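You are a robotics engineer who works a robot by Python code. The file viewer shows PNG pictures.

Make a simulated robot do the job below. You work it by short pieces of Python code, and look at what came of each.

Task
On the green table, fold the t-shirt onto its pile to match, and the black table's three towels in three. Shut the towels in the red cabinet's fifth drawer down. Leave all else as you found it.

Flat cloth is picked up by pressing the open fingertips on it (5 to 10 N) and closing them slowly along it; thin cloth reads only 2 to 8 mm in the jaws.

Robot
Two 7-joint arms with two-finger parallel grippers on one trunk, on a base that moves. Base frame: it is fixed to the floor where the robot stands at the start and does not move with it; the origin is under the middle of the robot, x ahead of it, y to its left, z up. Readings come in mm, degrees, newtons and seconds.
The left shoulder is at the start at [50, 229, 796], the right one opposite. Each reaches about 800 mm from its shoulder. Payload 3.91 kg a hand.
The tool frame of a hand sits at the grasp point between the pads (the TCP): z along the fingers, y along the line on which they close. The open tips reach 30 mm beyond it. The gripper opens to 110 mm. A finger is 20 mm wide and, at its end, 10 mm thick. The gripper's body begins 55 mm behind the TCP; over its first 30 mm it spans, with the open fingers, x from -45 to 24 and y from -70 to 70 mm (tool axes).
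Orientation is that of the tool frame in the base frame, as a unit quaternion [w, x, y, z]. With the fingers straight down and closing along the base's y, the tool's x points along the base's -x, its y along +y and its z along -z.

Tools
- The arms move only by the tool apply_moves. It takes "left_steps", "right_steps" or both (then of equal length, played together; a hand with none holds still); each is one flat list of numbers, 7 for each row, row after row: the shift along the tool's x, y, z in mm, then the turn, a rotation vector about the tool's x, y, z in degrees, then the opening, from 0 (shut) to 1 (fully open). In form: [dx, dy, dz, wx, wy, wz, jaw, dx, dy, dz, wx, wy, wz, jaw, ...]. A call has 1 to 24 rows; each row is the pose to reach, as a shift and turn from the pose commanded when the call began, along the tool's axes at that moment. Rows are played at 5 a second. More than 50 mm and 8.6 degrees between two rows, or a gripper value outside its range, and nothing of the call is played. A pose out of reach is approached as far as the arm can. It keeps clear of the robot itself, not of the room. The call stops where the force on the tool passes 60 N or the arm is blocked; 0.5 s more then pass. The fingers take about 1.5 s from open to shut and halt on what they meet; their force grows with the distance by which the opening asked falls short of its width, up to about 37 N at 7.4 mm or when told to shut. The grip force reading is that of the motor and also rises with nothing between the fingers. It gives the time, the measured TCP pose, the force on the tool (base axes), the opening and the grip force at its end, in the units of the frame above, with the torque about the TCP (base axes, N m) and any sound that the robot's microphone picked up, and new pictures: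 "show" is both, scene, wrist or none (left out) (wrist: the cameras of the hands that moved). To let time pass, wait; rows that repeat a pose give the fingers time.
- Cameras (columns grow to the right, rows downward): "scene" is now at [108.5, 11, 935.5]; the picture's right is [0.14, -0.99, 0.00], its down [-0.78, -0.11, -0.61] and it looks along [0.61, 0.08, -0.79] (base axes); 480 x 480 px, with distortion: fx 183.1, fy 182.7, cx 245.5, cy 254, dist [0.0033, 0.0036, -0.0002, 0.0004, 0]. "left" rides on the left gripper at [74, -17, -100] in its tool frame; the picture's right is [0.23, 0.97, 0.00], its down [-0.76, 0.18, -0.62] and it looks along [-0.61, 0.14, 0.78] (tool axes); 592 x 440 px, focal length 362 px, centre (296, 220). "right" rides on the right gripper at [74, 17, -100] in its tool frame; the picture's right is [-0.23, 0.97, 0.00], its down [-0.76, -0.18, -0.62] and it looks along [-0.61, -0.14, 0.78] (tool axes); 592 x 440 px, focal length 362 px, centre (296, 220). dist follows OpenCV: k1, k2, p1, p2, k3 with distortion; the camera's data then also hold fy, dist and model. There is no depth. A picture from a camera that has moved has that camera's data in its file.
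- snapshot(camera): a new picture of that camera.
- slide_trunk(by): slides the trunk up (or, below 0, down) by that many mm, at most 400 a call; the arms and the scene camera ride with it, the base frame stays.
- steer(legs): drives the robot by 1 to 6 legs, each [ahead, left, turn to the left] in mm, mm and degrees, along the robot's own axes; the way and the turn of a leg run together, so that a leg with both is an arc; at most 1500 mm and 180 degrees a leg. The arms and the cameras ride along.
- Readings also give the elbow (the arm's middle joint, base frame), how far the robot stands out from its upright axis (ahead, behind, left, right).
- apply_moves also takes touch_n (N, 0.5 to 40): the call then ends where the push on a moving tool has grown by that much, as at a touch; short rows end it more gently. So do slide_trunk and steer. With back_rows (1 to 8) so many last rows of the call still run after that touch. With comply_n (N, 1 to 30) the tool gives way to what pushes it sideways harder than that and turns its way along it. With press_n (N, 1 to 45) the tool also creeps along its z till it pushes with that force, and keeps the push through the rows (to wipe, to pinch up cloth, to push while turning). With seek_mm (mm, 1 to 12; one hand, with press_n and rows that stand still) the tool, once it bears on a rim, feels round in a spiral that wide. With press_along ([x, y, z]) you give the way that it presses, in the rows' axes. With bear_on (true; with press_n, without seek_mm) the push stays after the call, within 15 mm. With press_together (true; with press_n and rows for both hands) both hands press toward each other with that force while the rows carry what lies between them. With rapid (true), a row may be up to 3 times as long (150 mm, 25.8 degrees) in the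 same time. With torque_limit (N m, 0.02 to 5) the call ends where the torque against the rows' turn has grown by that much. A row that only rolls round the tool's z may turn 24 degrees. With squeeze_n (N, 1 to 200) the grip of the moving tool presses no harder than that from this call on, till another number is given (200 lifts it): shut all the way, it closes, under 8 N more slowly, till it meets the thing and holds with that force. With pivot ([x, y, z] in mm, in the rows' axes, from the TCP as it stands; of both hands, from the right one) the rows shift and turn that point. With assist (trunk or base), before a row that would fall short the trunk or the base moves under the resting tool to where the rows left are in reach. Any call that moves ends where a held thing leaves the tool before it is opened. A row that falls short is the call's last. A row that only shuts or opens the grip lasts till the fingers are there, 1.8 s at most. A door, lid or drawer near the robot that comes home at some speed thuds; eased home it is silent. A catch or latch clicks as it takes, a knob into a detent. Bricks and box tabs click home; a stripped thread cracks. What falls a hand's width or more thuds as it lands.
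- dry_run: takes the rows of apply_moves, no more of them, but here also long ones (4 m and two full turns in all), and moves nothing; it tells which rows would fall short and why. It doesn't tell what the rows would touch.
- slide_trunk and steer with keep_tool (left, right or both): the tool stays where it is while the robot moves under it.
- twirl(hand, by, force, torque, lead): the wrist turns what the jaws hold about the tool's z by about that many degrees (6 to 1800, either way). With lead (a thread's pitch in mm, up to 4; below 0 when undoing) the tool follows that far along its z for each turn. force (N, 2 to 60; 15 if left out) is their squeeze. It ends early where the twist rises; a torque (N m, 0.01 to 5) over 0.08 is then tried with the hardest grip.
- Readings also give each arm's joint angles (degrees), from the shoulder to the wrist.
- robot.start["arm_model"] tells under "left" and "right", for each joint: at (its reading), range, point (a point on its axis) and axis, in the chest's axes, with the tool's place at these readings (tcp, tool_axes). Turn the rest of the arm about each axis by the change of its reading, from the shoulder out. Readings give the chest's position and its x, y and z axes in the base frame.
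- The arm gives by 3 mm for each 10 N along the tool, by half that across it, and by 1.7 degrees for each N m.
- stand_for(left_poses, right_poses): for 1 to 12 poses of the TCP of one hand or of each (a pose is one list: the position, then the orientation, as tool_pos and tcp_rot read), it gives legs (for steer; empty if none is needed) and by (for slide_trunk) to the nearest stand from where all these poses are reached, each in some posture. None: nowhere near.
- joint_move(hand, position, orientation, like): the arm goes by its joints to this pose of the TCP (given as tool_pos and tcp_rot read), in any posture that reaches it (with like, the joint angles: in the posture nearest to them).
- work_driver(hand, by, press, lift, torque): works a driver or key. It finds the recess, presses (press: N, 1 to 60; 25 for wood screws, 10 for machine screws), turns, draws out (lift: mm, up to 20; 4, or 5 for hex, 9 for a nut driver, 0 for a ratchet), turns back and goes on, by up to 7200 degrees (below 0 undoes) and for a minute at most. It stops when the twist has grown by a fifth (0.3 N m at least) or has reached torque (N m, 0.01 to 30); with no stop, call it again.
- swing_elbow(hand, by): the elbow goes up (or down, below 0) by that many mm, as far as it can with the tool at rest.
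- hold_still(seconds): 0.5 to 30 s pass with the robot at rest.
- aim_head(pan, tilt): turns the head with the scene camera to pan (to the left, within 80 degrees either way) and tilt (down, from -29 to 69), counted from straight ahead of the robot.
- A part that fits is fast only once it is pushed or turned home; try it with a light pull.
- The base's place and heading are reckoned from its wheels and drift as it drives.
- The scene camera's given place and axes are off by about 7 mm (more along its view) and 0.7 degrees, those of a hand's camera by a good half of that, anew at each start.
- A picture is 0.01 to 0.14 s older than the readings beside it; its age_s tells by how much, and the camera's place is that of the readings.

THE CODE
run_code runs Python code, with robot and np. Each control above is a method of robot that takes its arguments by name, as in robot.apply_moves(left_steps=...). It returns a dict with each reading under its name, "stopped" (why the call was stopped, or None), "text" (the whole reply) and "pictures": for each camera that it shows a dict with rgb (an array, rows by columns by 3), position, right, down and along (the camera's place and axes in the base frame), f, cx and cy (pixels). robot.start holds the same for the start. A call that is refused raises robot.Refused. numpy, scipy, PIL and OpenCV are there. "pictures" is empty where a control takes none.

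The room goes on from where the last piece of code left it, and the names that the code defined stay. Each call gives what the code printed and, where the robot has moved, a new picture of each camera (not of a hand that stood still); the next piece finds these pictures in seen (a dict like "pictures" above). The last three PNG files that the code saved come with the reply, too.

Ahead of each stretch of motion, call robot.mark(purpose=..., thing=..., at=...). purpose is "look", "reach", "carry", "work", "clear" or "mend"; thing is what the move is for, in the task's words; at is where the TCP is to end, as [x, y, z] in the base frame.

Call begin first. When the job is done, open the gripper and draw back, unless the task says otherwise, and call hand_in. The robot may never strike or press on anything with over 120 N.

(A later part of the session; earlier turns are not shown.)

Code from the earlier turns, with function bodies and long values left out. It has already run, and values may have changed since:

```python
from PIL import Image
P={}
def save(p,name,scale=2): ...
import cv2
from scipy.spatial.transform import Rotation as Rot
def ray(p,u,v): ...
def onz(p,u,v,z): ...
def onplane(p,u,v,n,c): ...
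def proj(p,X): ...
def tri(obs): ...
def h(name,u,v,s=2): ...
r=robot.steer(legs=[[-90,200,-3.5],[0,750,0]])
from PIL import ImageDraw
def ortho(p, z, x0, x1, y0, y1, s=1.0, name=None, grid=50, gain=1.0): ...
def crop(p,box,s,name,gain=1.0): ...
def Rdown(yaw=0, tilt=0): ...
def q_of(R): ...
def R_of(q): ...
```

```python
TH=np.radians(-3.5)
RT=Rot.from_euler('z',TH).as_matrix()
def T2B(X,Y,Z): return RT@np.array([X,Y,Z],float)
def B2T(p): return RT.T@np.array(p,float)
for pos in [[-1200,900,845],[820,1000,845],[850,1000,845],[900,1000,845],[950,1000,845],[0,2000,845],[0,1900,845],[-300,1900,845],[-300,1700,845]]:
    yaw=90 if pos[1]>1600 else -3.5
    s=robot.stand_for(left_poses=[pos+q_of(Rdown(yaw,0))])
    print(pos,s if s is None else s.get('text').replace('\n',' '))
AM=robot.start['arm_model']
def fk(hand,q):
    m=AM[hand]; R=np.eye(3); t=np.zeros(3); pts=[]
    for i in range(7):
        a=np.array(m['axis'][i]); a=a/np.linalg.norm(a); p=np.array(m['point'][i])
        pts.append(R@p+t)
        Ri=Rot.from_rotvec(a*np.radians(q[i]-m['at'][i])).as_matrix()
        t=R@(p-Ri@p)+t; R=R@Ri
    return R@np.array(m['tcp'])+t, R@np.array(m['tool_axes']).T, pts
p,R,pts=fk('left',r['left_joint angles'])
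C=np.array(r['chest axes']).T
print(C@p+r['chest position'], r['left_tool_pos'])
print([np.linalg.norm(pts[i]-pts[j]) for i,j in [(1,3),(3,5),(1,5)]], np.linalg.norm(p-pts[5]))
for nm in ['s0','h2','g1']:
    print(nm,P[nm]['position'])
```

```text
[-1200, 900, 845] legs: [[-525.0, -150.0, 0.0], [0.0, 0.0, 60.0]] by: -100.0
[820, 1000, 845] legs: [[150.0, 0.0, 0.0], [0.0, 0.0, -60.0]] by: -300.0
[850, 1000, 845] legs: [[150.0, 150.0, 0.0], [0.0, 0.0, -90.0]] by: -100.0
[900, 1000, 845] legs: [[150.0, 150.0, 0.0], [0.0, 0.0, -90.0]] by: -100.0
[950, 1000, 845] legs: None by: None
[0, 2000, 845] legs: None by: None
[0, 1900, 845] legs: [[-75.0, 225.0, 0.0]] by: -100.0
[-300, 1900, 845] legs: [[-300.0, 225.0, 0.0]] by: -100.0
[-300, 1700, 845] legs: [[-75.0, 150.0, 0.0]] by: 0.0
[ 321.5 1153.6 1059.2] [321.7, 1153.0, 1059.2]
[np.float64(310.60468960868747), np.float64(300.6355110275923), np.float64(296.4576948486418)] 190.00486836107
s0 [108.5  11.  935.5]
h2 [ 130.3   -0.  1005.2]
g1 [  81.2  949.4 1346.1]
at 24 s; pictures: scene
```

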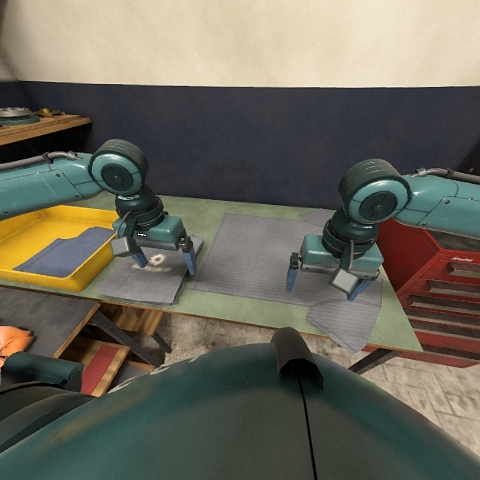

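```python
from scipy.interpolate import PchipInterpolator
from scipy.spatial.transform import Slerp
S={}
def upd(r):
    for k,v in r.items():
        if k not in('pictures','text'): S[k]=v
    return r
upd(r)
JAW={'left':1.0,'right':1.0}
def pose(hd): return np.array(S[hd+'_tool_pos'],float),R_of(S[hd+'_tcp_rot'])
def RT_(yaw=0,tilt=0,lean=0,lean_dir=0):
    # orientation in the table frame: yaw, tilt about the closing line; lean: fingers lean towards lean_dir (deg, table frame)
    R=Rdown(yaw,tilt)
    if lean:
        a=np.radians(lean_dir); ax=np.array([np.sin(a),-np.cos(a),0])
        R=Rot.from_rotvec(ax*np.radians(lean)).as_matrix()@R
    return RT@R
def W(X,Y,Z,yaw=0,jaw=None,tilt=0,lean=0,ld=0,tip=False):
    R=RT_(yaw,tilt,lean,ld); p=T2B(X,Y,Z)
    if tip: p=p-30*R[:,2]
    return (p,R,jaw)
def plan(paths,v=40,w=7,n=None,ease=True):
    hs=list(paths); m=len(paths[hs[0]]); K={}
    for hd in hs:
        p0,R0=pose(hd); ks=[(p0,R0,JAW[hd])]
        for p,R,j in paths[hd]: ks.append((np.array(p,float),R,ks[-1][2] if j is None else j))
        K[hd]=ks
    seg=[]
    for i in range(m):
        c=0.2
        for hd in hs:
            a,b=K[hd][i],K[hd][i+1]
            c=max(c,np.linalg.norm(b[0]-a[0])/v,np.degrees(Rot.from_matrix(a[1].T@b[1]).magnitude())/w,abs(b[2]-a[2])/0.15)
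        seg.append(c)
    t=np.r_[0,np.cumsum(seg)]
    N=n or max(2,int(np.ceil(t[-1]+(1.5 if ease else 0))))
    while True:
        u=np.arange(1,N+1)/N
        if ease and N>2:
            a=min(0.4,2.0/N); vm=1/(1-a)
            u=np.where(u<a,vm*u*u/(2*a),np.where(u>1-a,1-vm*(1-u)**2/(2*a),vm*(u-a/2)))
        tt=np.clip(u*t[-1],0,t[-1]); out={}; ok=True
        for hd in hs:
            ks=K[hd]
            ps=PchipInterpolator(t,np.array([k[0] for k in ks]))(tt)
            Rs=Slerp(t,Rot.from_matrix(np.array([k[1] for k in ks])))(tt).as_matrix()
            js=np.interp(tt,t,[k[2] for k in ks])
            out[hd]=list(zip(ps,Rs,js))
            pp,RR=ks[0][0],ks[0][1]
            for p,R,j in out[hd]:
                if np.linalg.norm(p-pp)>47 or np.degrees(Rot.from_matrix(RR.T@R).magnitude())>8.0: ok=False
                pp,RR=p,R
        if ok: return out
        N+=1
def steps(hd,rows):
    p0,R0=pose(hd); o=[]
    for p,R,j in rows:
        o+=list(R0.T@(p-p0))+list(np.degrees(Rot.from_matrix(R0.T@R).as_rotvec()))+[float(np.clip(j,0,1))]
    return [float(x) for x in o]
def brief(r):
    for hd in('left','right'):
        p,R=pose(hd)
        print(hd,'T',B2T(p),'F',S[hd+'_force'],'gap',S[hd+'_finger_gap'],'grip',S[hd+'_grasp_force'],'q',np.round(S[hd+'_joint angles']).astype(int),'elb',B2T(S[hd+'_elbow']).round())
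    std=('clock','left_','right_','trunk travel','robot x','stands out','chest','head pan')
    ex=[l for l in r['text'].split('\n') if not l.startswith(std)]
    print('t',S['clock'],'stopped:',r['stopped'],ex)
def play(rows,show='none',quiet=False,**kw):
    hs=list(rows); N=len(rows[hs[0]]); k=int(np.ceil(N/24)); cuts=np.round(np.linspace(0,N,k+1)).astype(int)
    for a,b in zip(cuts[:-1],cuts[1:]):
        args={hd+'_steps':steps(hd,rows[hd][a:b]) for hd in hs}
        if show!='none' and b==N: args['show']=show
        r=upd(robot.apply_moves(**args,**kw))
        for hd in hs: JAW[hd]=float(rows[hd][b-1][2])
        if r['stopped']: break
    if not quiet or r['stopped']: brief(r)
    return r
def go(L=None,R=None,v=40,w=7,n=None,ease=True,**kw):
    paths={hd:x for hd,x in(('left',L),('right',R)) if x is not None}
    return play(plan(paths,v,w,n,ease),**kw)
def dry(L=None,R=None):
    args={}
    for hd,x in(('left',L),('right',R)):
        if x is not None: args[hd+'_steps']=steps(hd,[(p,Rr,0.5) for p,Rr,j in x])
    print(robot.dry_run(**args)['text'])
def orthoT(p,z,x0,x1,y0,y1,s=1.0,name=None,grid=50,gain=1.0):
    q=dict(p)
    for k in('position','right','down','along'): q[k]=RT.T@np.array(p[k])
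    return ortho(q,z,x0,x1,y0,y1,s,name,grid,gain)
def Tz(p,u,v,z): return B2T(onz(p,u,v,z))
z=815
for nm,uv in dict(slv_low=(283,102),slv_tip=(138,56),armpit=(276,147),side=(590,77),edge1=(0,130),edge2=(490,3),shoulder=(107,222)).items(): print(nm,Tz(P['r2'],*uv,z))
for nm,uv in dict(hem=(311,137),hem2=(277,288),side=(0,74),pile1=(357,84),pile2=(293,289),pile3=(591,128),edge=(150,2),edge2=(590,118)).items(): print(nm,Tz(P['l2'],*uv,z))
for nm,uv in dict(hemnear=(384,577),hemfar=(449,427),slvlow=(612,638),slvfar=(598,427),corner=(846,702),p1=(343,607),p2=(194,587),p3=(405,474)).items(): print('g1',nm,Tz(*h('g1',*uv),z))
print(B2T(tri([h('l1',592,45,1),h('h4',502,645),h('g1',846,702)])[0]))
dry(L=[W(380,1185,930,-90),W(380,1185,845,-90),W(210,1185,880,-90),W(280,1185,930,-90),W(360,1185,860,-90,lean=30,ld=180)],
    R=[W(295,755,930,60),W(295,755,845,60),W(125,755,880,60),W(280,755,1000,90),W(440,755,860,120,lean=30,ld=180)])
```

```text
slv_low [291.8 812.4 815. ]
slv_tip [221.8 699.8 815. ]
armpit [335.2 793.1 815. ]
side [ 336.3 1087.4  815. ]
edge1 [251.2 530.8 815. ]
edge2 [253.9 995.4 815. ]
shoulder [381.8 569.1 815. ]
hem [ 331.9 1205.5  815. ]
hem2 [ 567.2 1214.   815. ]
side [332.4 911.6 815. ]
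pile1 [ 270.7 1234.7  815. ]
pile2 [ 564.5 1236.8  815. ]
pile3 [ 261.6 1481.2  815. ]
edge [ 244.1 1047.3  815. ]
edge2 [ 252.6 1472.7  815. ]
g1 hemnear [ 350.6 1194.2  815. ]
g1 hemfar [ 827.7 1198.4  815. ]
g1 slvlow [302.2 813.4 815. ]
g1 slvfar [891.9 811.2 815. ]
g1 corner [262.9 513.  815. ]
g1 p1 [ 284.8 1238.2  815. ]
g1 p2 [ 279.7 1501.5  815. ]
g1 p3 [ 623.  1249.4  815. ]
[255.  512.6 814.2]
right hand would fall short: row 3 (row 3: joint 4 at its end (1 is at the shoulder); short by 12.0 mm and 0.0 degrees; another posture of the arm reaches the last pose; with assist the robot looks for a place from which the rows are in reach)
at 24 s; pictures: scene
```

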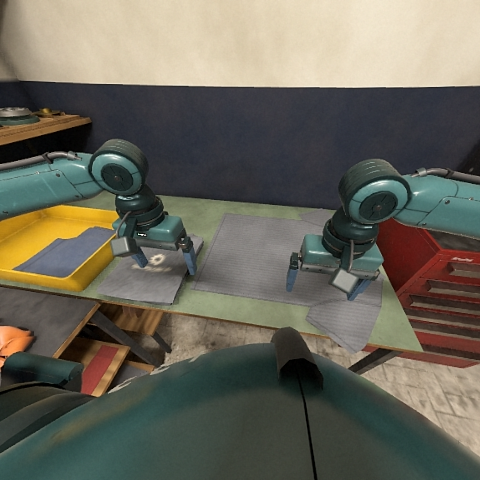

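```python
crop(P['l2'],(280,50,592,340),3.5,'c1',1.4)
for z in (835,850,865):
    a=orthoT(P['l2'],z,220,680,1180,1560,1.0,None,gain=1.3); b=orthoT(P['g1'],z,220,680,1180,1560,1.0,None,gain=1.2)
    col=np.vstack([a,b]); M=col if z==835 else np.hstack([M,col])
Image.fromarray(M).save('o1.png')
for pt in [(282,192),(466,165),(185,190),(150,140),(400,135),(465,157)]:
    u,v=195+pt[0]/6-.5,185+pt[1]/6-.5
    print(pt,B2T(onplane(P['h1'],u,v,RT[:,1],1232)))
for hd,nm in(('left','l2'),('right','r2')):
    p,R=pose(hd); print(hd,proj(P[nm],[p+R@np.array([x,y,30]) for y in(-55,55) for x in(-10,10)]))
```

```text
(282, 192) [ 365.7 1232.   814.9]
(466, 165) [ 576.  1232.   835.6]
(185, 190) [ 262.1 1232.   821.3]
(150, 140) [ 228.4 1232.   872.5]
(400, 135) [ 497.3 1232.   870. ]
(465, 157) [ 574.4 1232.   844.3]
left [[159.9 162.4]
 [159.9 116.7]
 [409.5 211.3]
 [429.5 174.3]]
right [[181.5 212.6]
 [161.3 175.3]
 [433.4 163.3]
 [433.6 117.2]]
at 24 s; pictures: c1.png, o1.png
```

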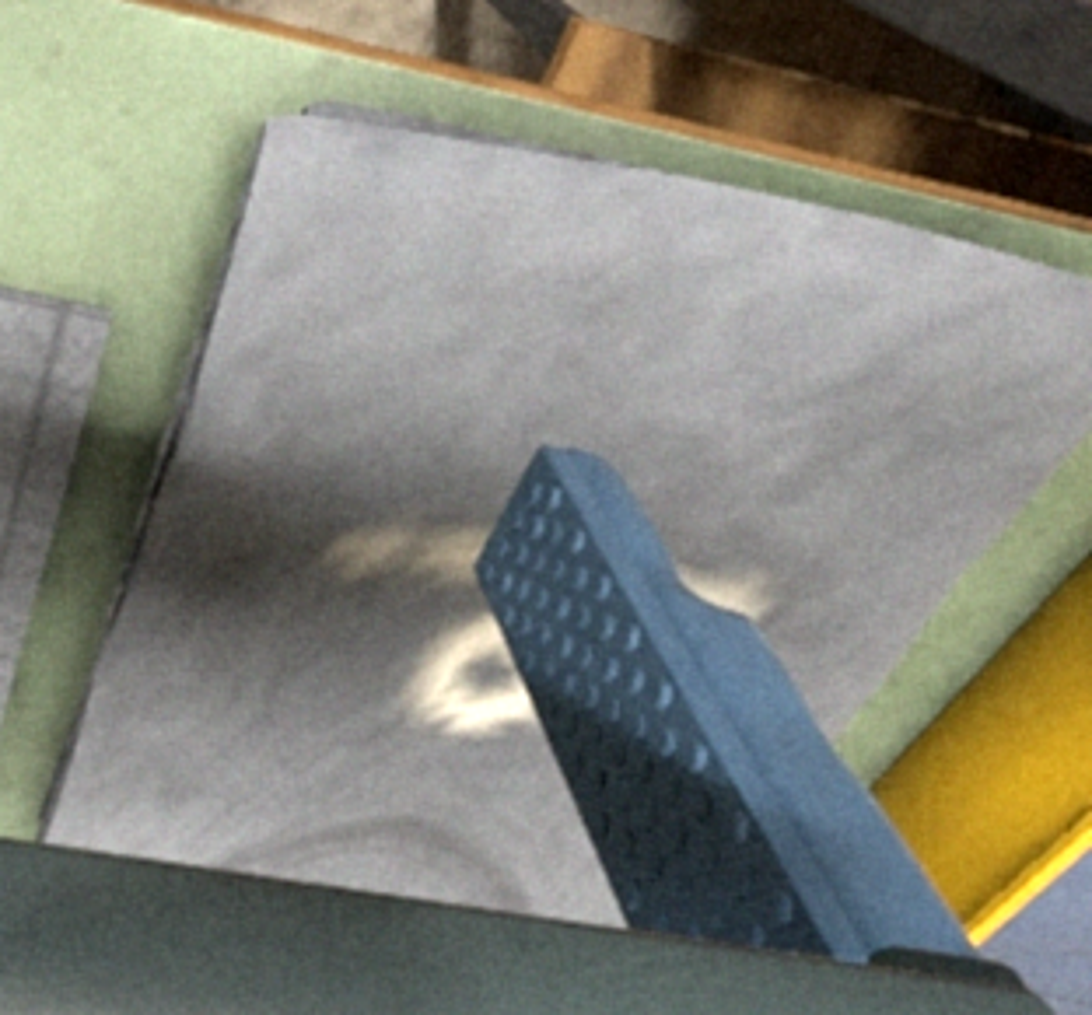

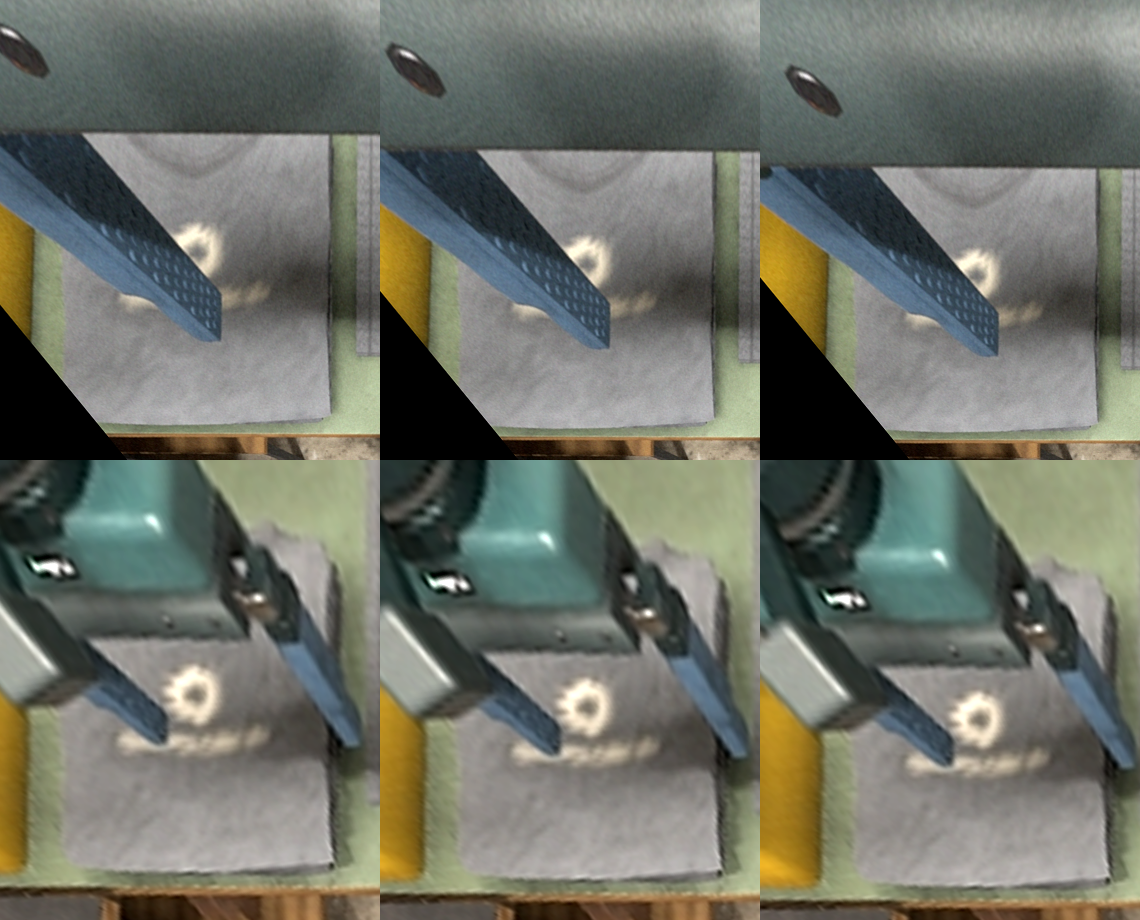

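```python
robot.mark(purpose='reach',thing='near side of the t-shirt (hem corner and sleeve)',at=list(T2B(368,1180,845)))
r=upd(robot.aim_head(pan=0,tilt=38))
r=go(L=[W(368,1180,885,-90,0.42)],R=[W(297,688,885,90,0.42)],show='both')
for k in r['pictures']: P[k+'3']=r['pictures'][k]
orthoT(P['scene3'],815,150,1050,450,1650,1.0,'o1',100,1.2)
```

```text
left T [ 367.9 1180.5  884.9] F [0.0, 0.1, -0.1] gap 47.5 grip 0.0 q [ 77  51 -94 100  79 -77 -40] elb [ 166. 1393. 1146.]
right T [296.8 687.7 884.5] F [0.1, 0.0, 0.0] gap 47.1 grip 0.1 q [ 75  59 -95 115  75 -77 -33] elb [ 125.  452. 1147.]
t 28.1 stopped: None ["left joints allow a turn about the tool's z of: [130.0, -210.0]", "right joints allow a turn about the tool's z of: [210.0, -140.0]"]
at 28 s; pictures: scene, right, left, o1.png
```

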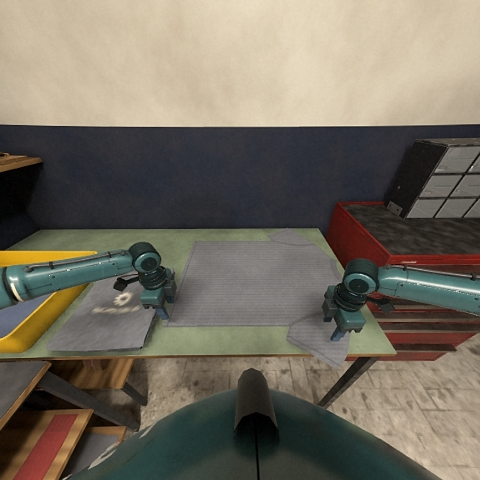

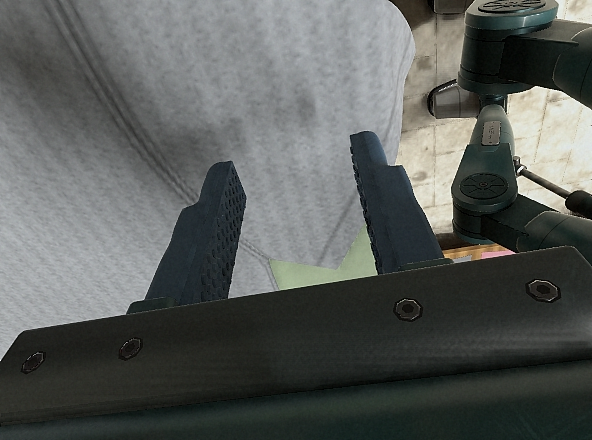

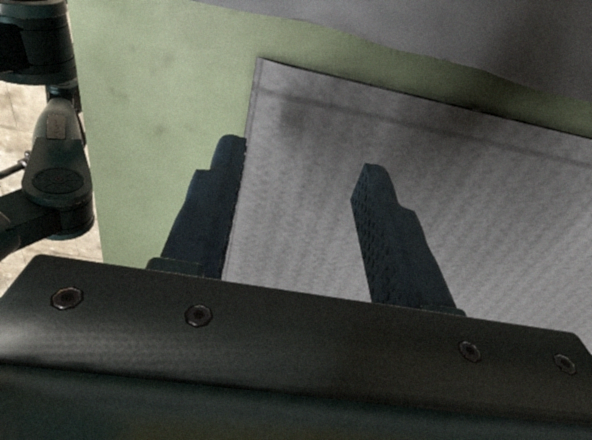

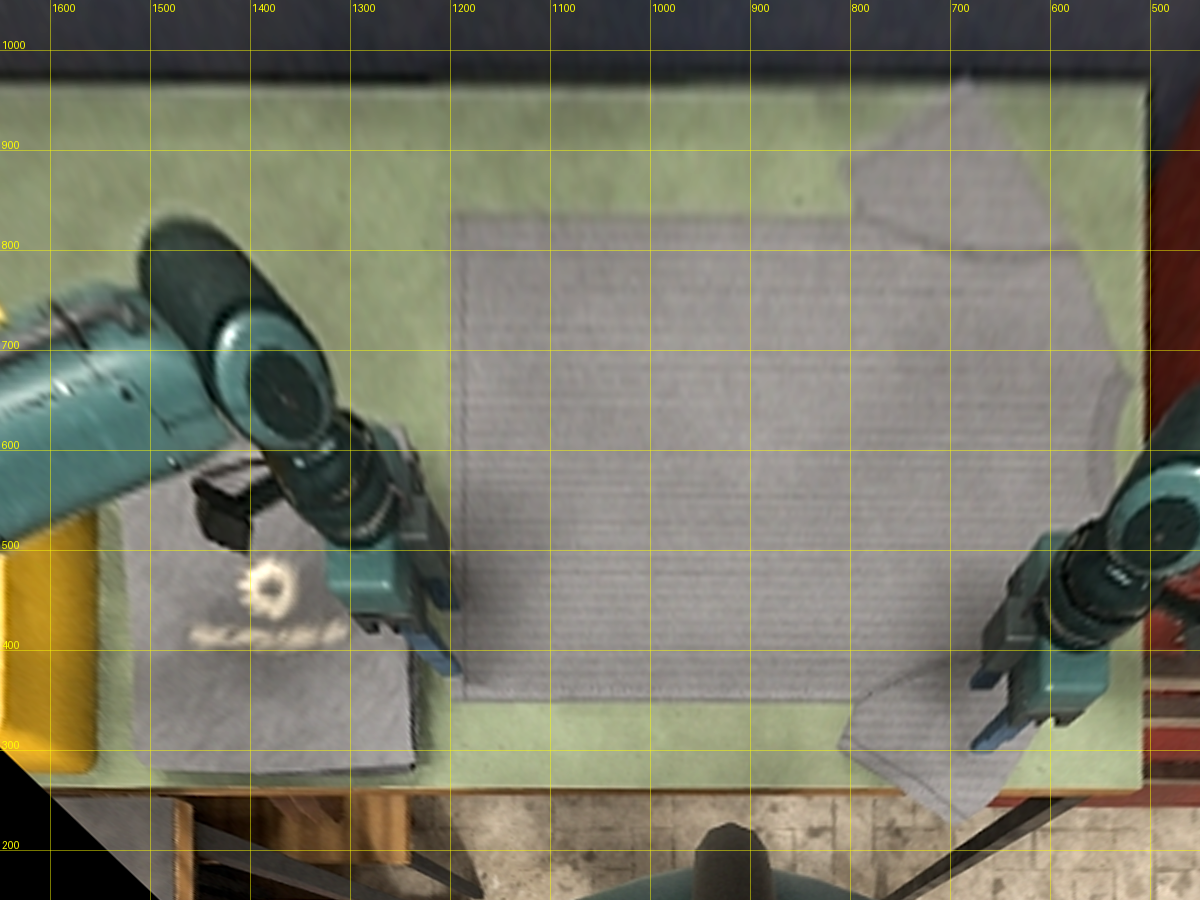

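```python
X,e=tri([h('l2',311,137,1),h('left3',257,57,1)]); print('hem',B2T(X),e)
X,e=tri([h('l2',311-6.5,137-3.5,1),h('left3',257-6.5,57-3.5,1)]); print('hem corr',B2T(X),e)
X,e=tri([h('r2',283,102,1),h('right3',337,269,1)]); print('slv',B2T(X),e)
X,e=tri([h('r2',276,147,1),h('right3',269,259,1)]); print('armpit',B2T(X),e)
orthoT(P['left3'],815,230,600,1000,1300,2.5,'o1',50,1.3)
orthoT(P['right3'],815,180,520,600,900,2.5,'o2',50,1.3)
```

```text
hem [ 340.8 1205.6  800. ] [2.9, 2.9]
hem corr [ 339.3 1201.5  792.1] [0.7, 0.7]
slv [295.  810.  799.6] [2.1, 2.1]
armpit [341.1 789.9 798.3] [2.0, 2.0]
at 28 s; pictures: o1.png, o2.png
```

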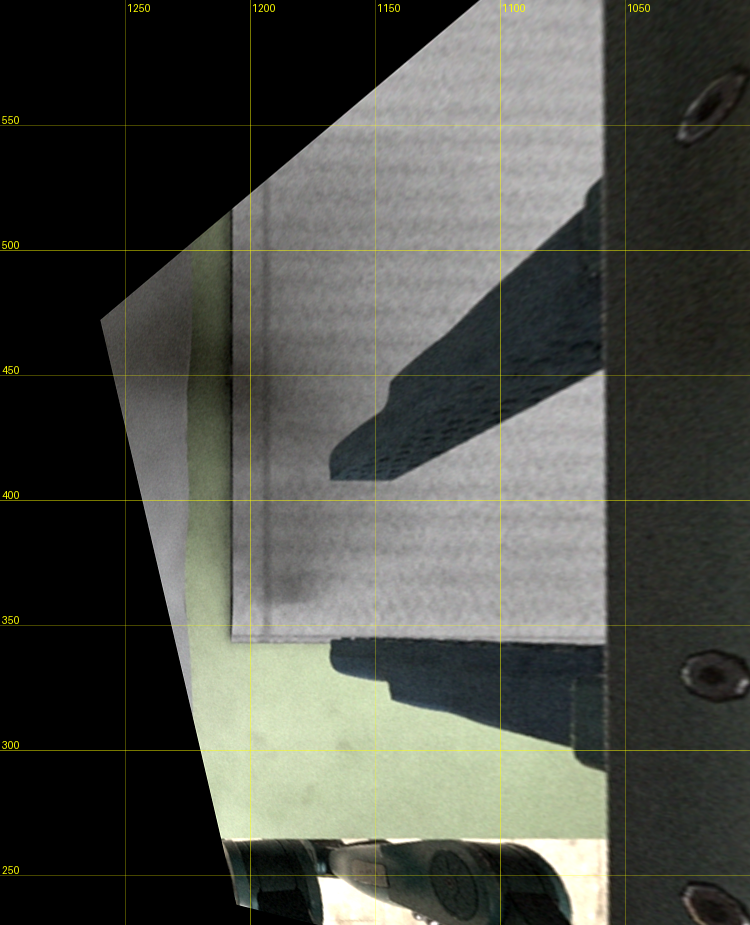

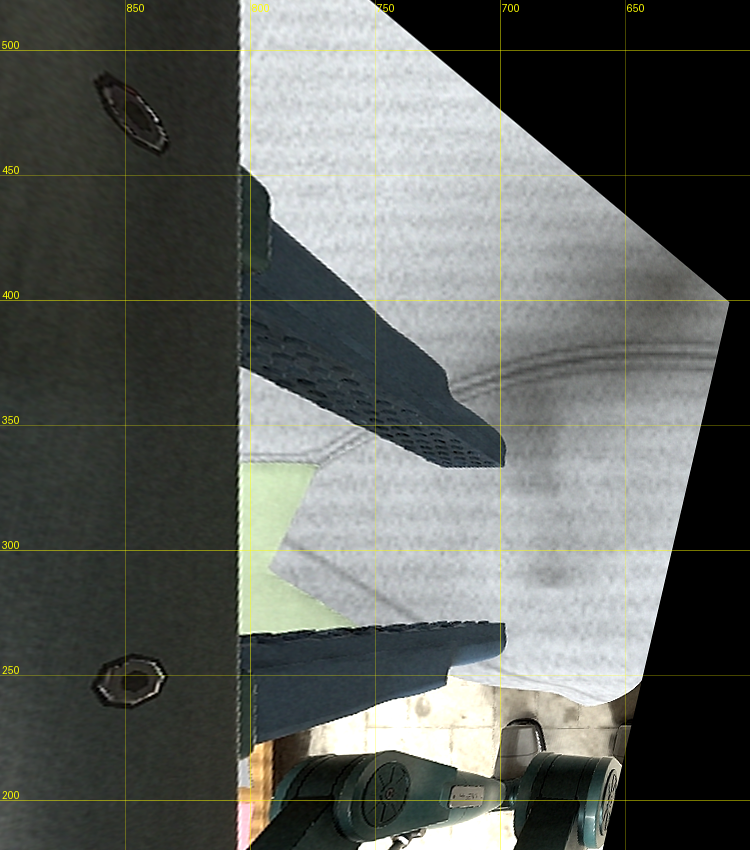

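```python
r=go(L=[W(371,1180,838,-90)],R=[W(297,690,838,90)])
def still(hd,n,jaw=None):
    p,R=pose(hd); return [(p,R,JAW[hd] if jaw is None else jaw)]*n
r=play({'left':still('left',6),'right':still('right',6)},press_n=7)
```

```text
left T [ 371.1 1180.   837.7] F [0.0, 0.2, -0.5] gap 47.5 grip 0.1 q [ 72  48 -96  94  76 -72 -41] elb [ 172. 1382. 1126.]
right T [296.9 690.1 838.6] F [0.2, 0.1, 0.2] gap 47.1 grip 0.2 q [ 71  56 -99 111  70 -71 -32] elb [ 131.  460. 1132.]
t 29.2 stopped: None ["left joints allow a turn about the tool's z of: [130.0, -220.0]", "right joints allow a turn about the tool's z of: [210.0, -140.0]"]
left T [ 371.7 1179.5  830.9] F [0.0, 1.2, 7.7] gap 44.5 grip 0.3 q [ 71  48 -96  93  75 -71 -41] elb [ 172. 1380. 1122.]
right T [296.7 689.9 830. ] F [-0.3, -0.8, 7.9] gap 44.5 grip 1.2 q [ 70  55 -99 109  69 -70 -32] elb [ 133.  462. 1127.]
t 30.5 stopped: None ["left joints allow a turn about the tool's z of: [130.0, -220.0]", "right joints allow a turn about the tool's z of: [210.0, -140.0]"]
at 31 s; pictures: scene, right, left
```

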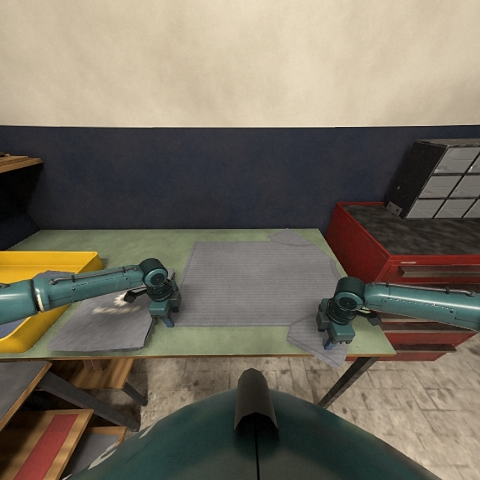

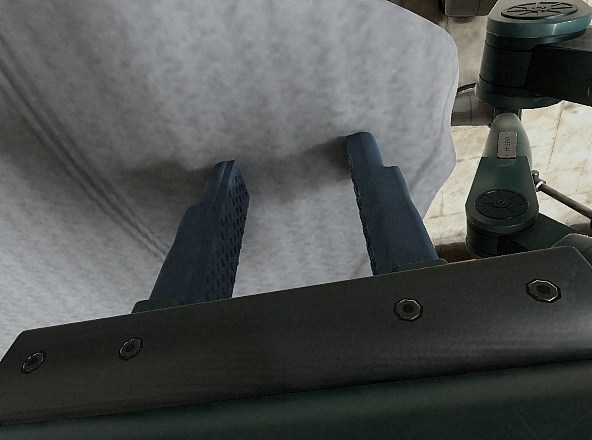

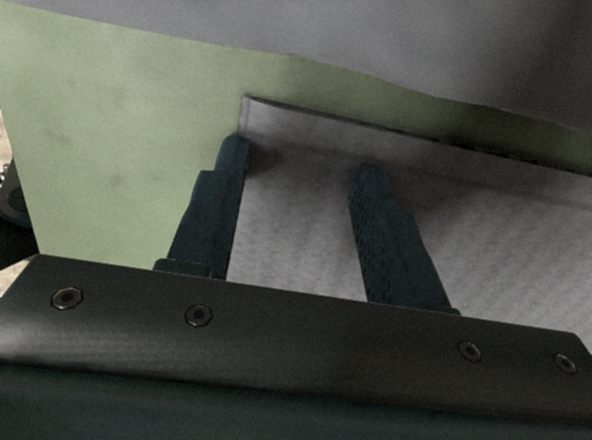

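```python
ZT=800.
def pinch(shift,n=8,press=7,show='none'):
    # shift: {hand: table-frame (dX,dY) the TCP moves while the fingers close}
    rows={}
    for hd,s in shift.items():
        p,R=pose(hd); j0=JAW[hd]; d=T2B(s[0],s[1],0)
        rows[hd]=[(p+d*(i/n),R,j0*(1-i/n)) for i in range(1,n+1)]+[(p+d,R,0.0)]*2
    return play(rows,press_n=press,show=show)
robot.mark(purpose='work',thing='pinch up the near side of the t-shirt',at=list(T2B(385,1180,830)))
r=pinch({'left':(12,0),'right':(12,0)})
```

```text
left T [ 382.  1179.5  831. ] F [-2.6, 0.9, 7.6] gap 5.3 grip 6.1 q [ 71  46 -95  90  77 -72 -43] elb [ 177. 1374. 1121.]
right T [308.2 690.6 829.9] F [-1.7, 0.3, 7.2] gap 3.4 grip 36.9 q [ 70  54 -98 107  70 -70 -33] elb [ 139.  467. 1126.]
t 32.8 stopped: None ["left joints allow a turn about the tool's z of: [130.0, -220.0]", "right joints allow a turn about the tool's z of: [210.0, -140.0]"]
at 33 s; pictures: scene, right, left
```

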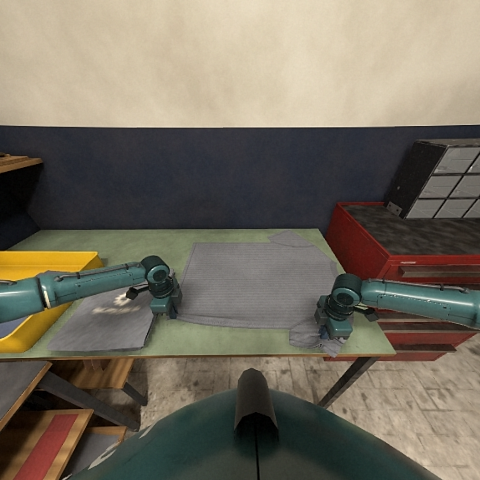

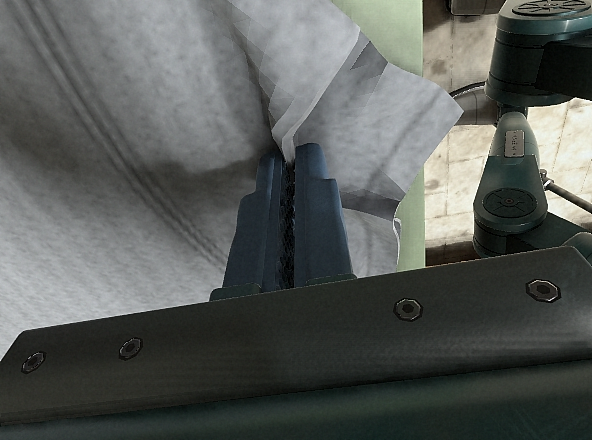

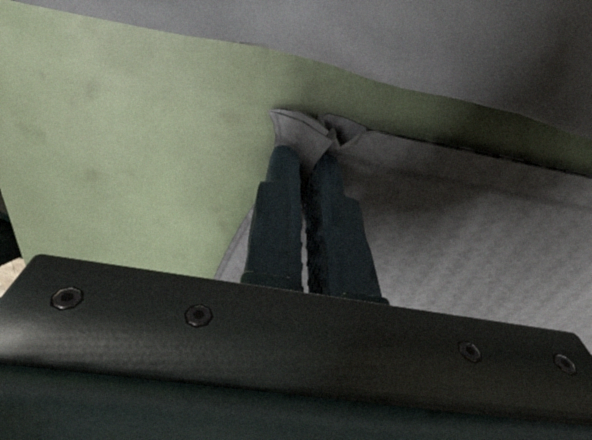

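```python
robot.mark(purpose='work',thing='draw the t-shirt within reach',at=list(T2B(226,1180,845)))
r=go(L=[W(365,1179,845,-90),W(226,1178,845,-90)],R=[W(291,690,845,90),W(152,689,845,90)],v=25,show='both')
for k in r['pictures']: P[k+'4']=r['pictures'][k]
orthoT(P['scene4'],808,100,1000,450,1650,1.0,'o1',100,1.2)
```

```text
left T [ 226.6 1178.9  841.6] F [0.2, -0.4, -0.3] gap 4.9 grip 4.9 q [  67   64 -100  126   62  -72  -22] elb [ 104. 1434. 1134.]
right T [153.  688.7 843.3] F [0.7, 0.4, -0.3] gap 3.4 grip 36.9 q [  62   70 -103  138   54  -73  -16] elb [  60.  423. 1135.]
t 34.9 stopped: None ["left joints allow a turn about the tool's z of: [150.0, -200.0]", "right joints allow a turn about the tool's z of: [190.0, -160.0]"]
at 35 s; pictures: scene, right, left, o1.png
```

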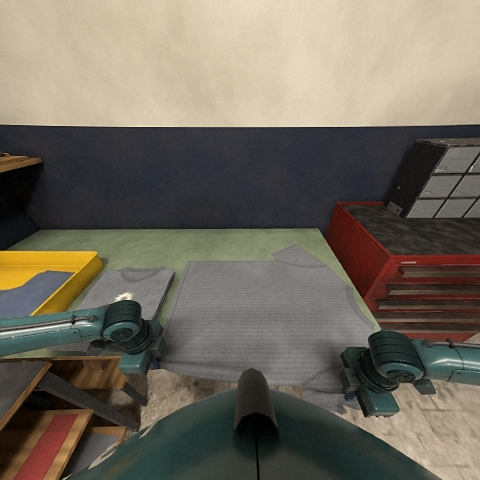

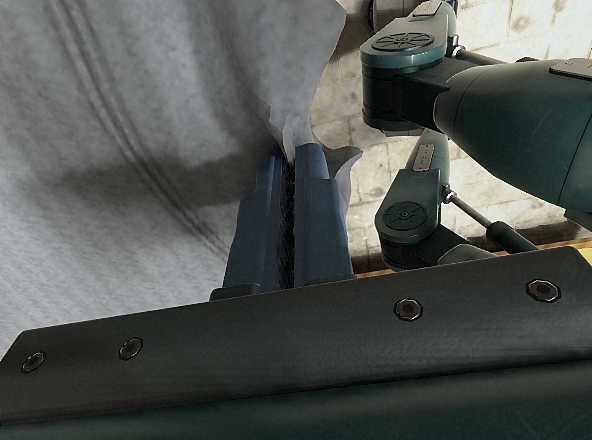

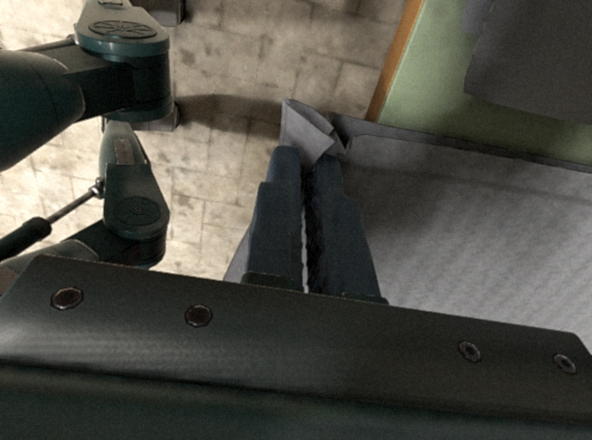

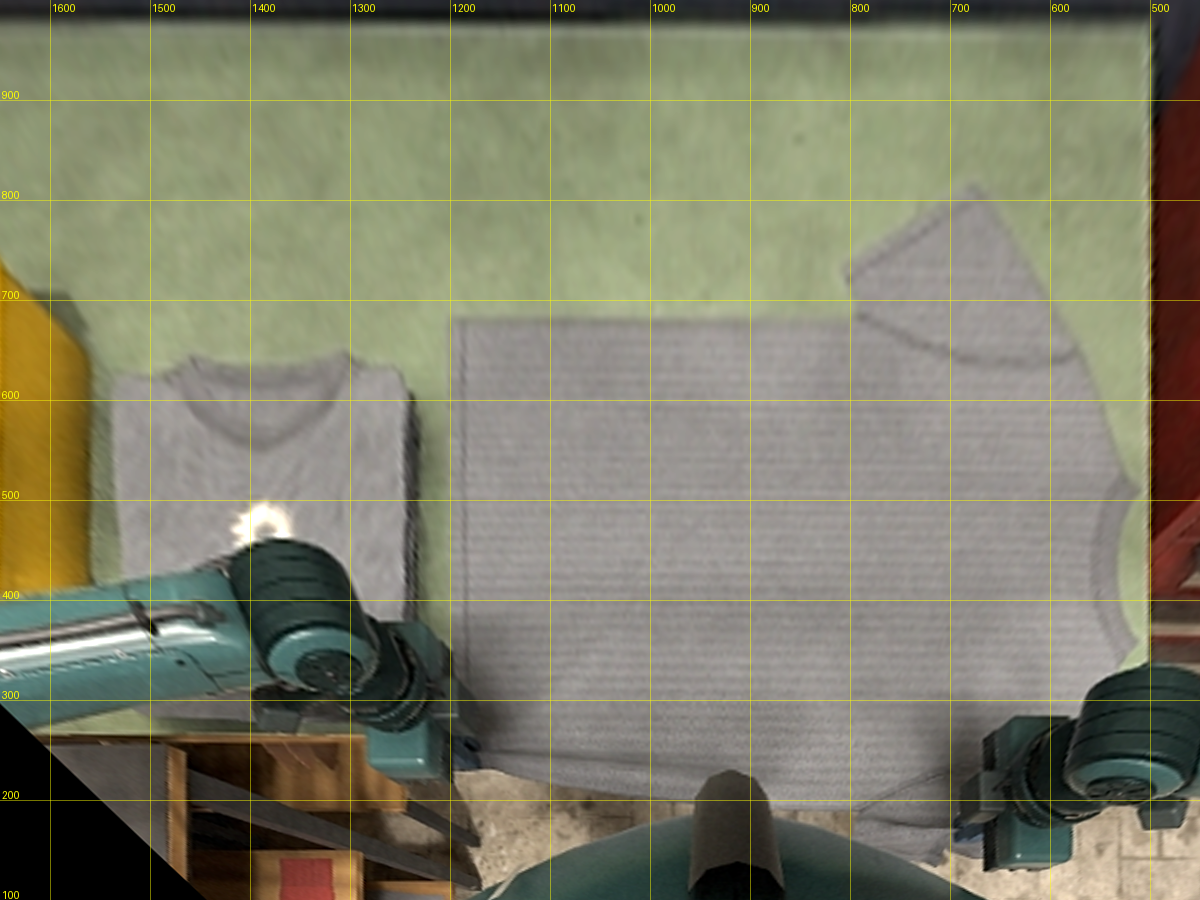

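```python
def arc(Xf,Y,r0,r1,sgn,yaw,lean,hfac=0.88,z0=812,z1=820,angs=(30,60,90,120,150,180),yaw1=None):
    # fold about the line X=Xf; sgn=+1: towards +X
    o=[]
    for a in angs:
        f=a/180; rr=r0+(r1-r0)*f
        zz=max(z0+(z1-z0)*f, ZT+hfac*rr*np.sin(np.radians(a))+4+(z1-ZT-4)*f*f*0.7)
        o.append(W(Xf-sgn*rr*np.cos(np.radians(a)),Y,zz,yaw if yaw1 is None else yaw+(yaw1-yaw)*f,lean=lean*max(0,(a-30)/150),ld=180 if sgn>0 else 0,tip=True))
    return o
L=arc(291,1179,64,60,1,-90,35); R=arc(291,690,137,133,1,90,35)
dry(L,R)
robot.mark(purpose='work',thing='fold the near side of the t-shirt',at=list(L[-1][0]))
r=go(L,R,v=28,show='both')
for k in r['pictures']: P[k+'5']=r['pictures'][k]
orthoT(P['scene5'],808,100,1000,450,1650,1.0,'o1',100,1.2)
```

```text
right hand would fall short: row 6 (row 6: the arm is stretched; short by 13.0 mm and 2.0 degrees; the last pose is in reach with the trunk moved by -50.0 mm; with assist the robot looks for a place from which the rows are in reach)
left T [ 367.7 1178.9  846.9] F [0.3, 0.1, 0.0] gap 4.9 grip 4.0 q [  71   31  -94   59  100 -100  -61] elb [ 223. 1306. 1107.]
right T [437.4 690.9 860.4] F [0.1, 0.2, 0.0] gap 3.4 grip 37.4 q [  74    3 -101    5  101 -105  -89] elb [ 253.  707. 1106.]
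t 38.9 stopped: None ['right hand out of reach, approached as far as the arm can: row 15 (row 15: the arm is stretched; short by 8.0 mm and 1.0 degrees)', "left joints allow a turn about the tool's z of: [110.0, -230.0]", "right joints allow a turn about the tool's z of: [260.0, -80.0]"]
at 39 s; pictures: scene, right, left, o1.png
```

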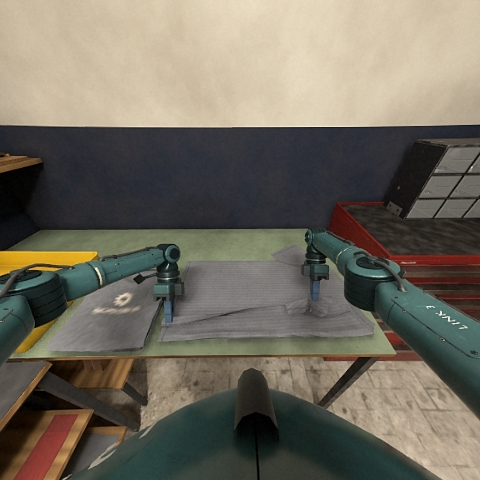

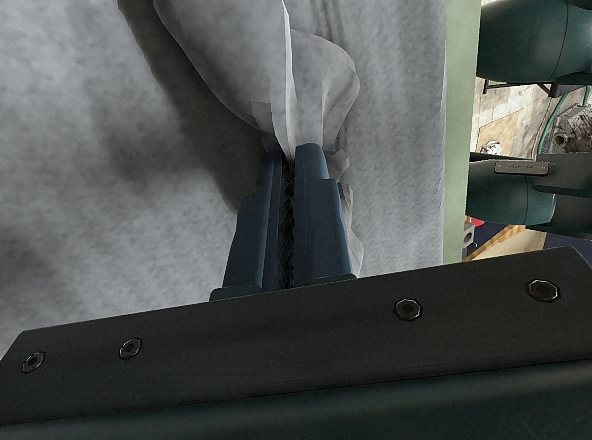

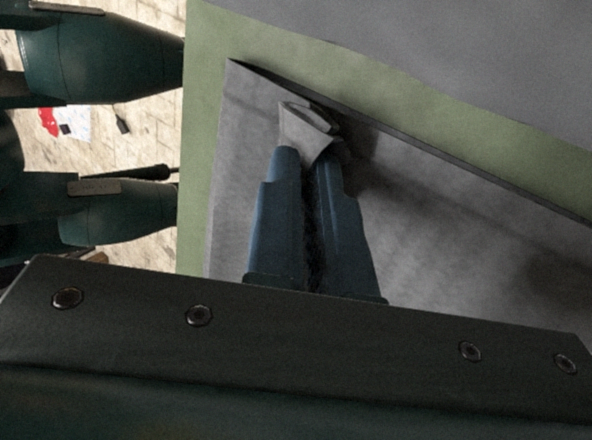

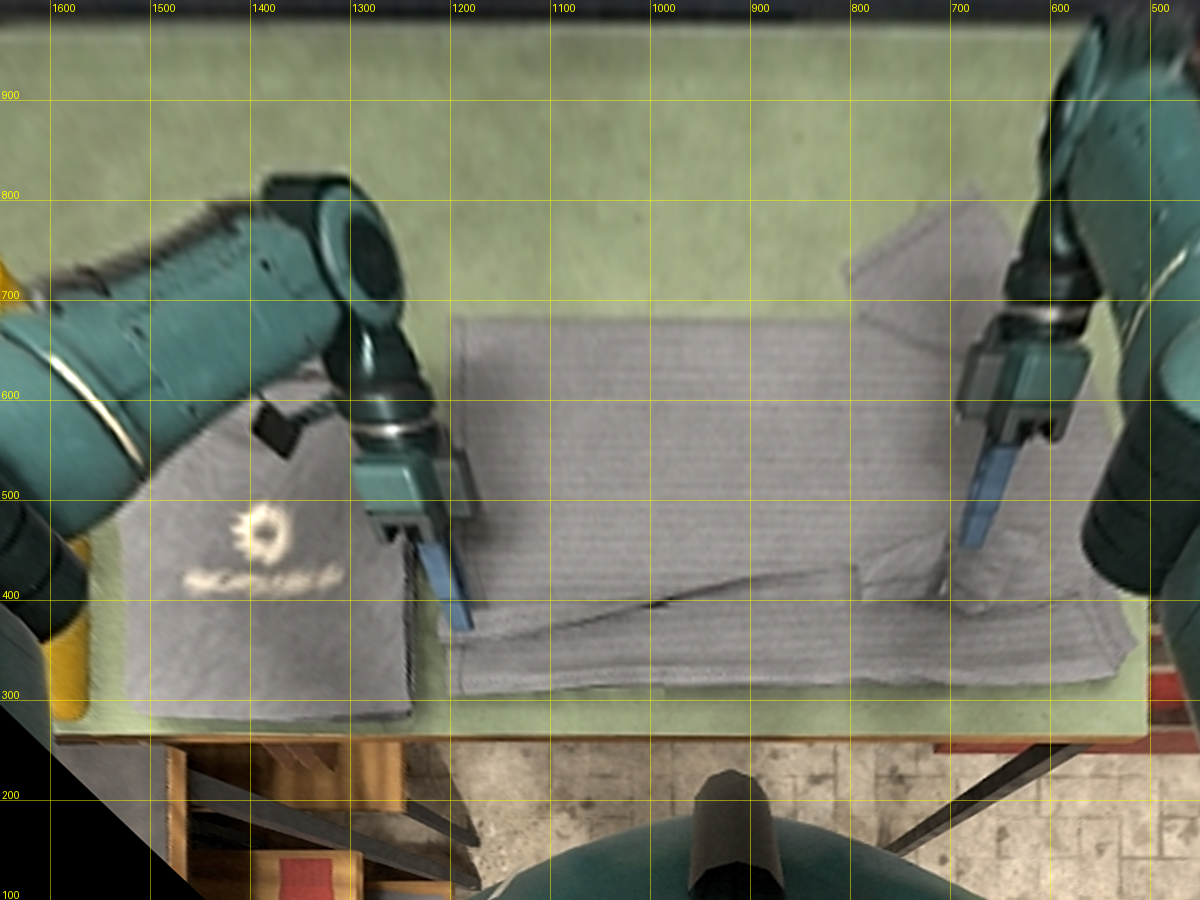

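```python
robot.mark(purpose='clear',thing='near side of the t-shirt',at=list(T2B(440,1179,900)))
L=[W(353,1179,822,-90,0.25,lean=33,ld=180,tip=True),W(400,1179,818,-90,0.35,lean=15,ld=180,tip=True),W(440,1179,880,-90,0.42,tip=True)]
R=[W(424,690,830,90,0.25,lean=30,ld=180,tip=True),W(475,690,822,90,0.35,lean=10,ld=180,tip=True),W(500,690,880,90,0.42,tip=True)]
dry(L,R)
r=go(L,R,v=25,w=6,show='both')
for k in r['pictures']: P[k+'6']=r['pictures'][k]
orthoT(P['scene6'],808,100,1000,450,1650,1.0,'o1',100,1.2)
```

```text
every row is in reach
left T [ 440.  1179.8  909.9] F [-0.1, 0.3, -0.3] gap 46.7 grip 0.3 q [ 79  42 -91  81  83 -81 -50] elb [ 203. 1355. 1152.]
right T [499.8 689.3 909.2] F [0.2, 0.0, 0.1] gap 45.2 grip 0.1 q [ 82  30 -94  58  88 -80 -62] elb [ 231.  569. 1155.]
t 42.2 stopped: None ["left joints allow a turn about the tool's z of: [120.0, -220.0]", "right joints allow a turn about the tool's z of: [230.0, -110.0]"]
at 42 s; pictures: scene, right, left, o1.png
```

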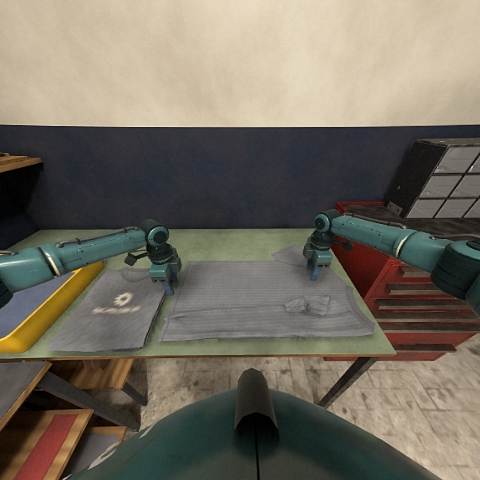

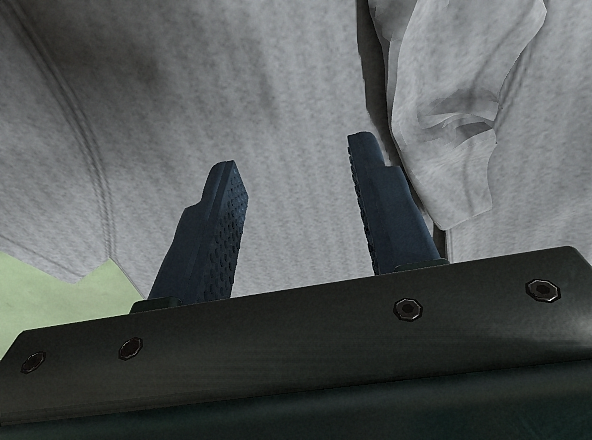

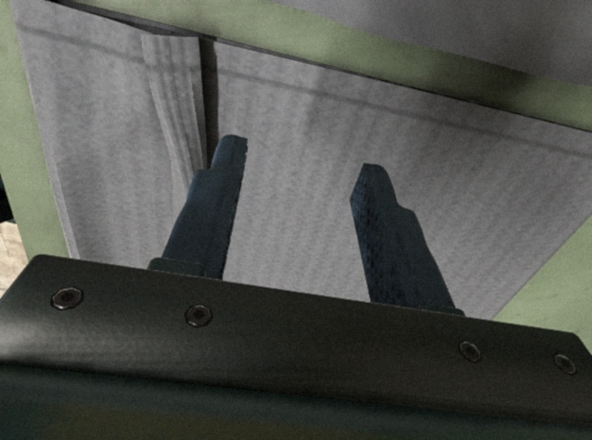

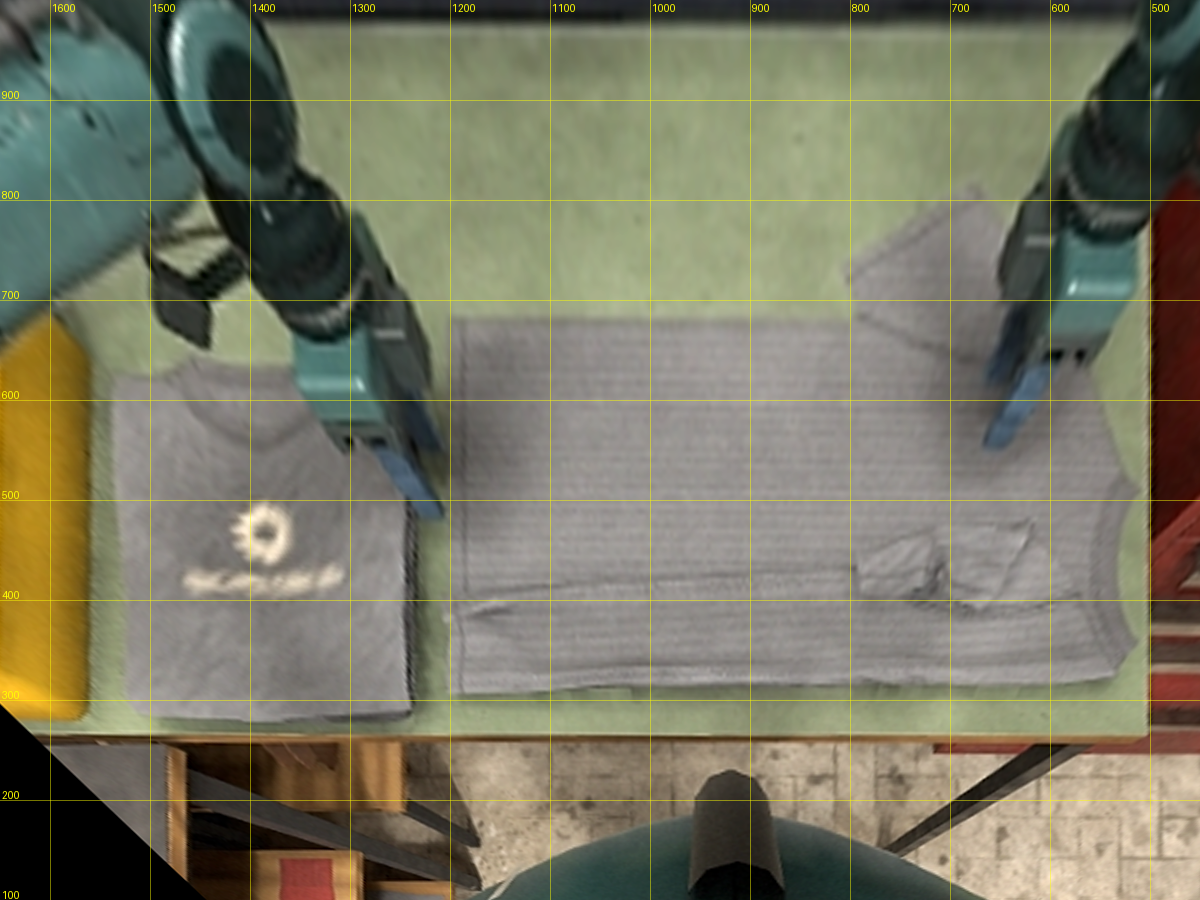

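```python
orthoT(P['right6'],806,280,720,600,880,2.2,'o1',50,1.3)
orthoT(P['left6'],803,260,720,980,1280,2.0,'o2',50,1.3)
crop(P['scene6'],(240,270,390,350),7,'c1',1.3)
print(S['robot x, y, heading'],B2T(S['chest position']),S['trunk travel left (down, up)'])
```

```text
[-38.7, 942.2, -4.1] [ -92.3  937.4 1197. ] [-417.0, 86.0]
at 42 s; pictures: o1.png, o2.png, c1.png
```

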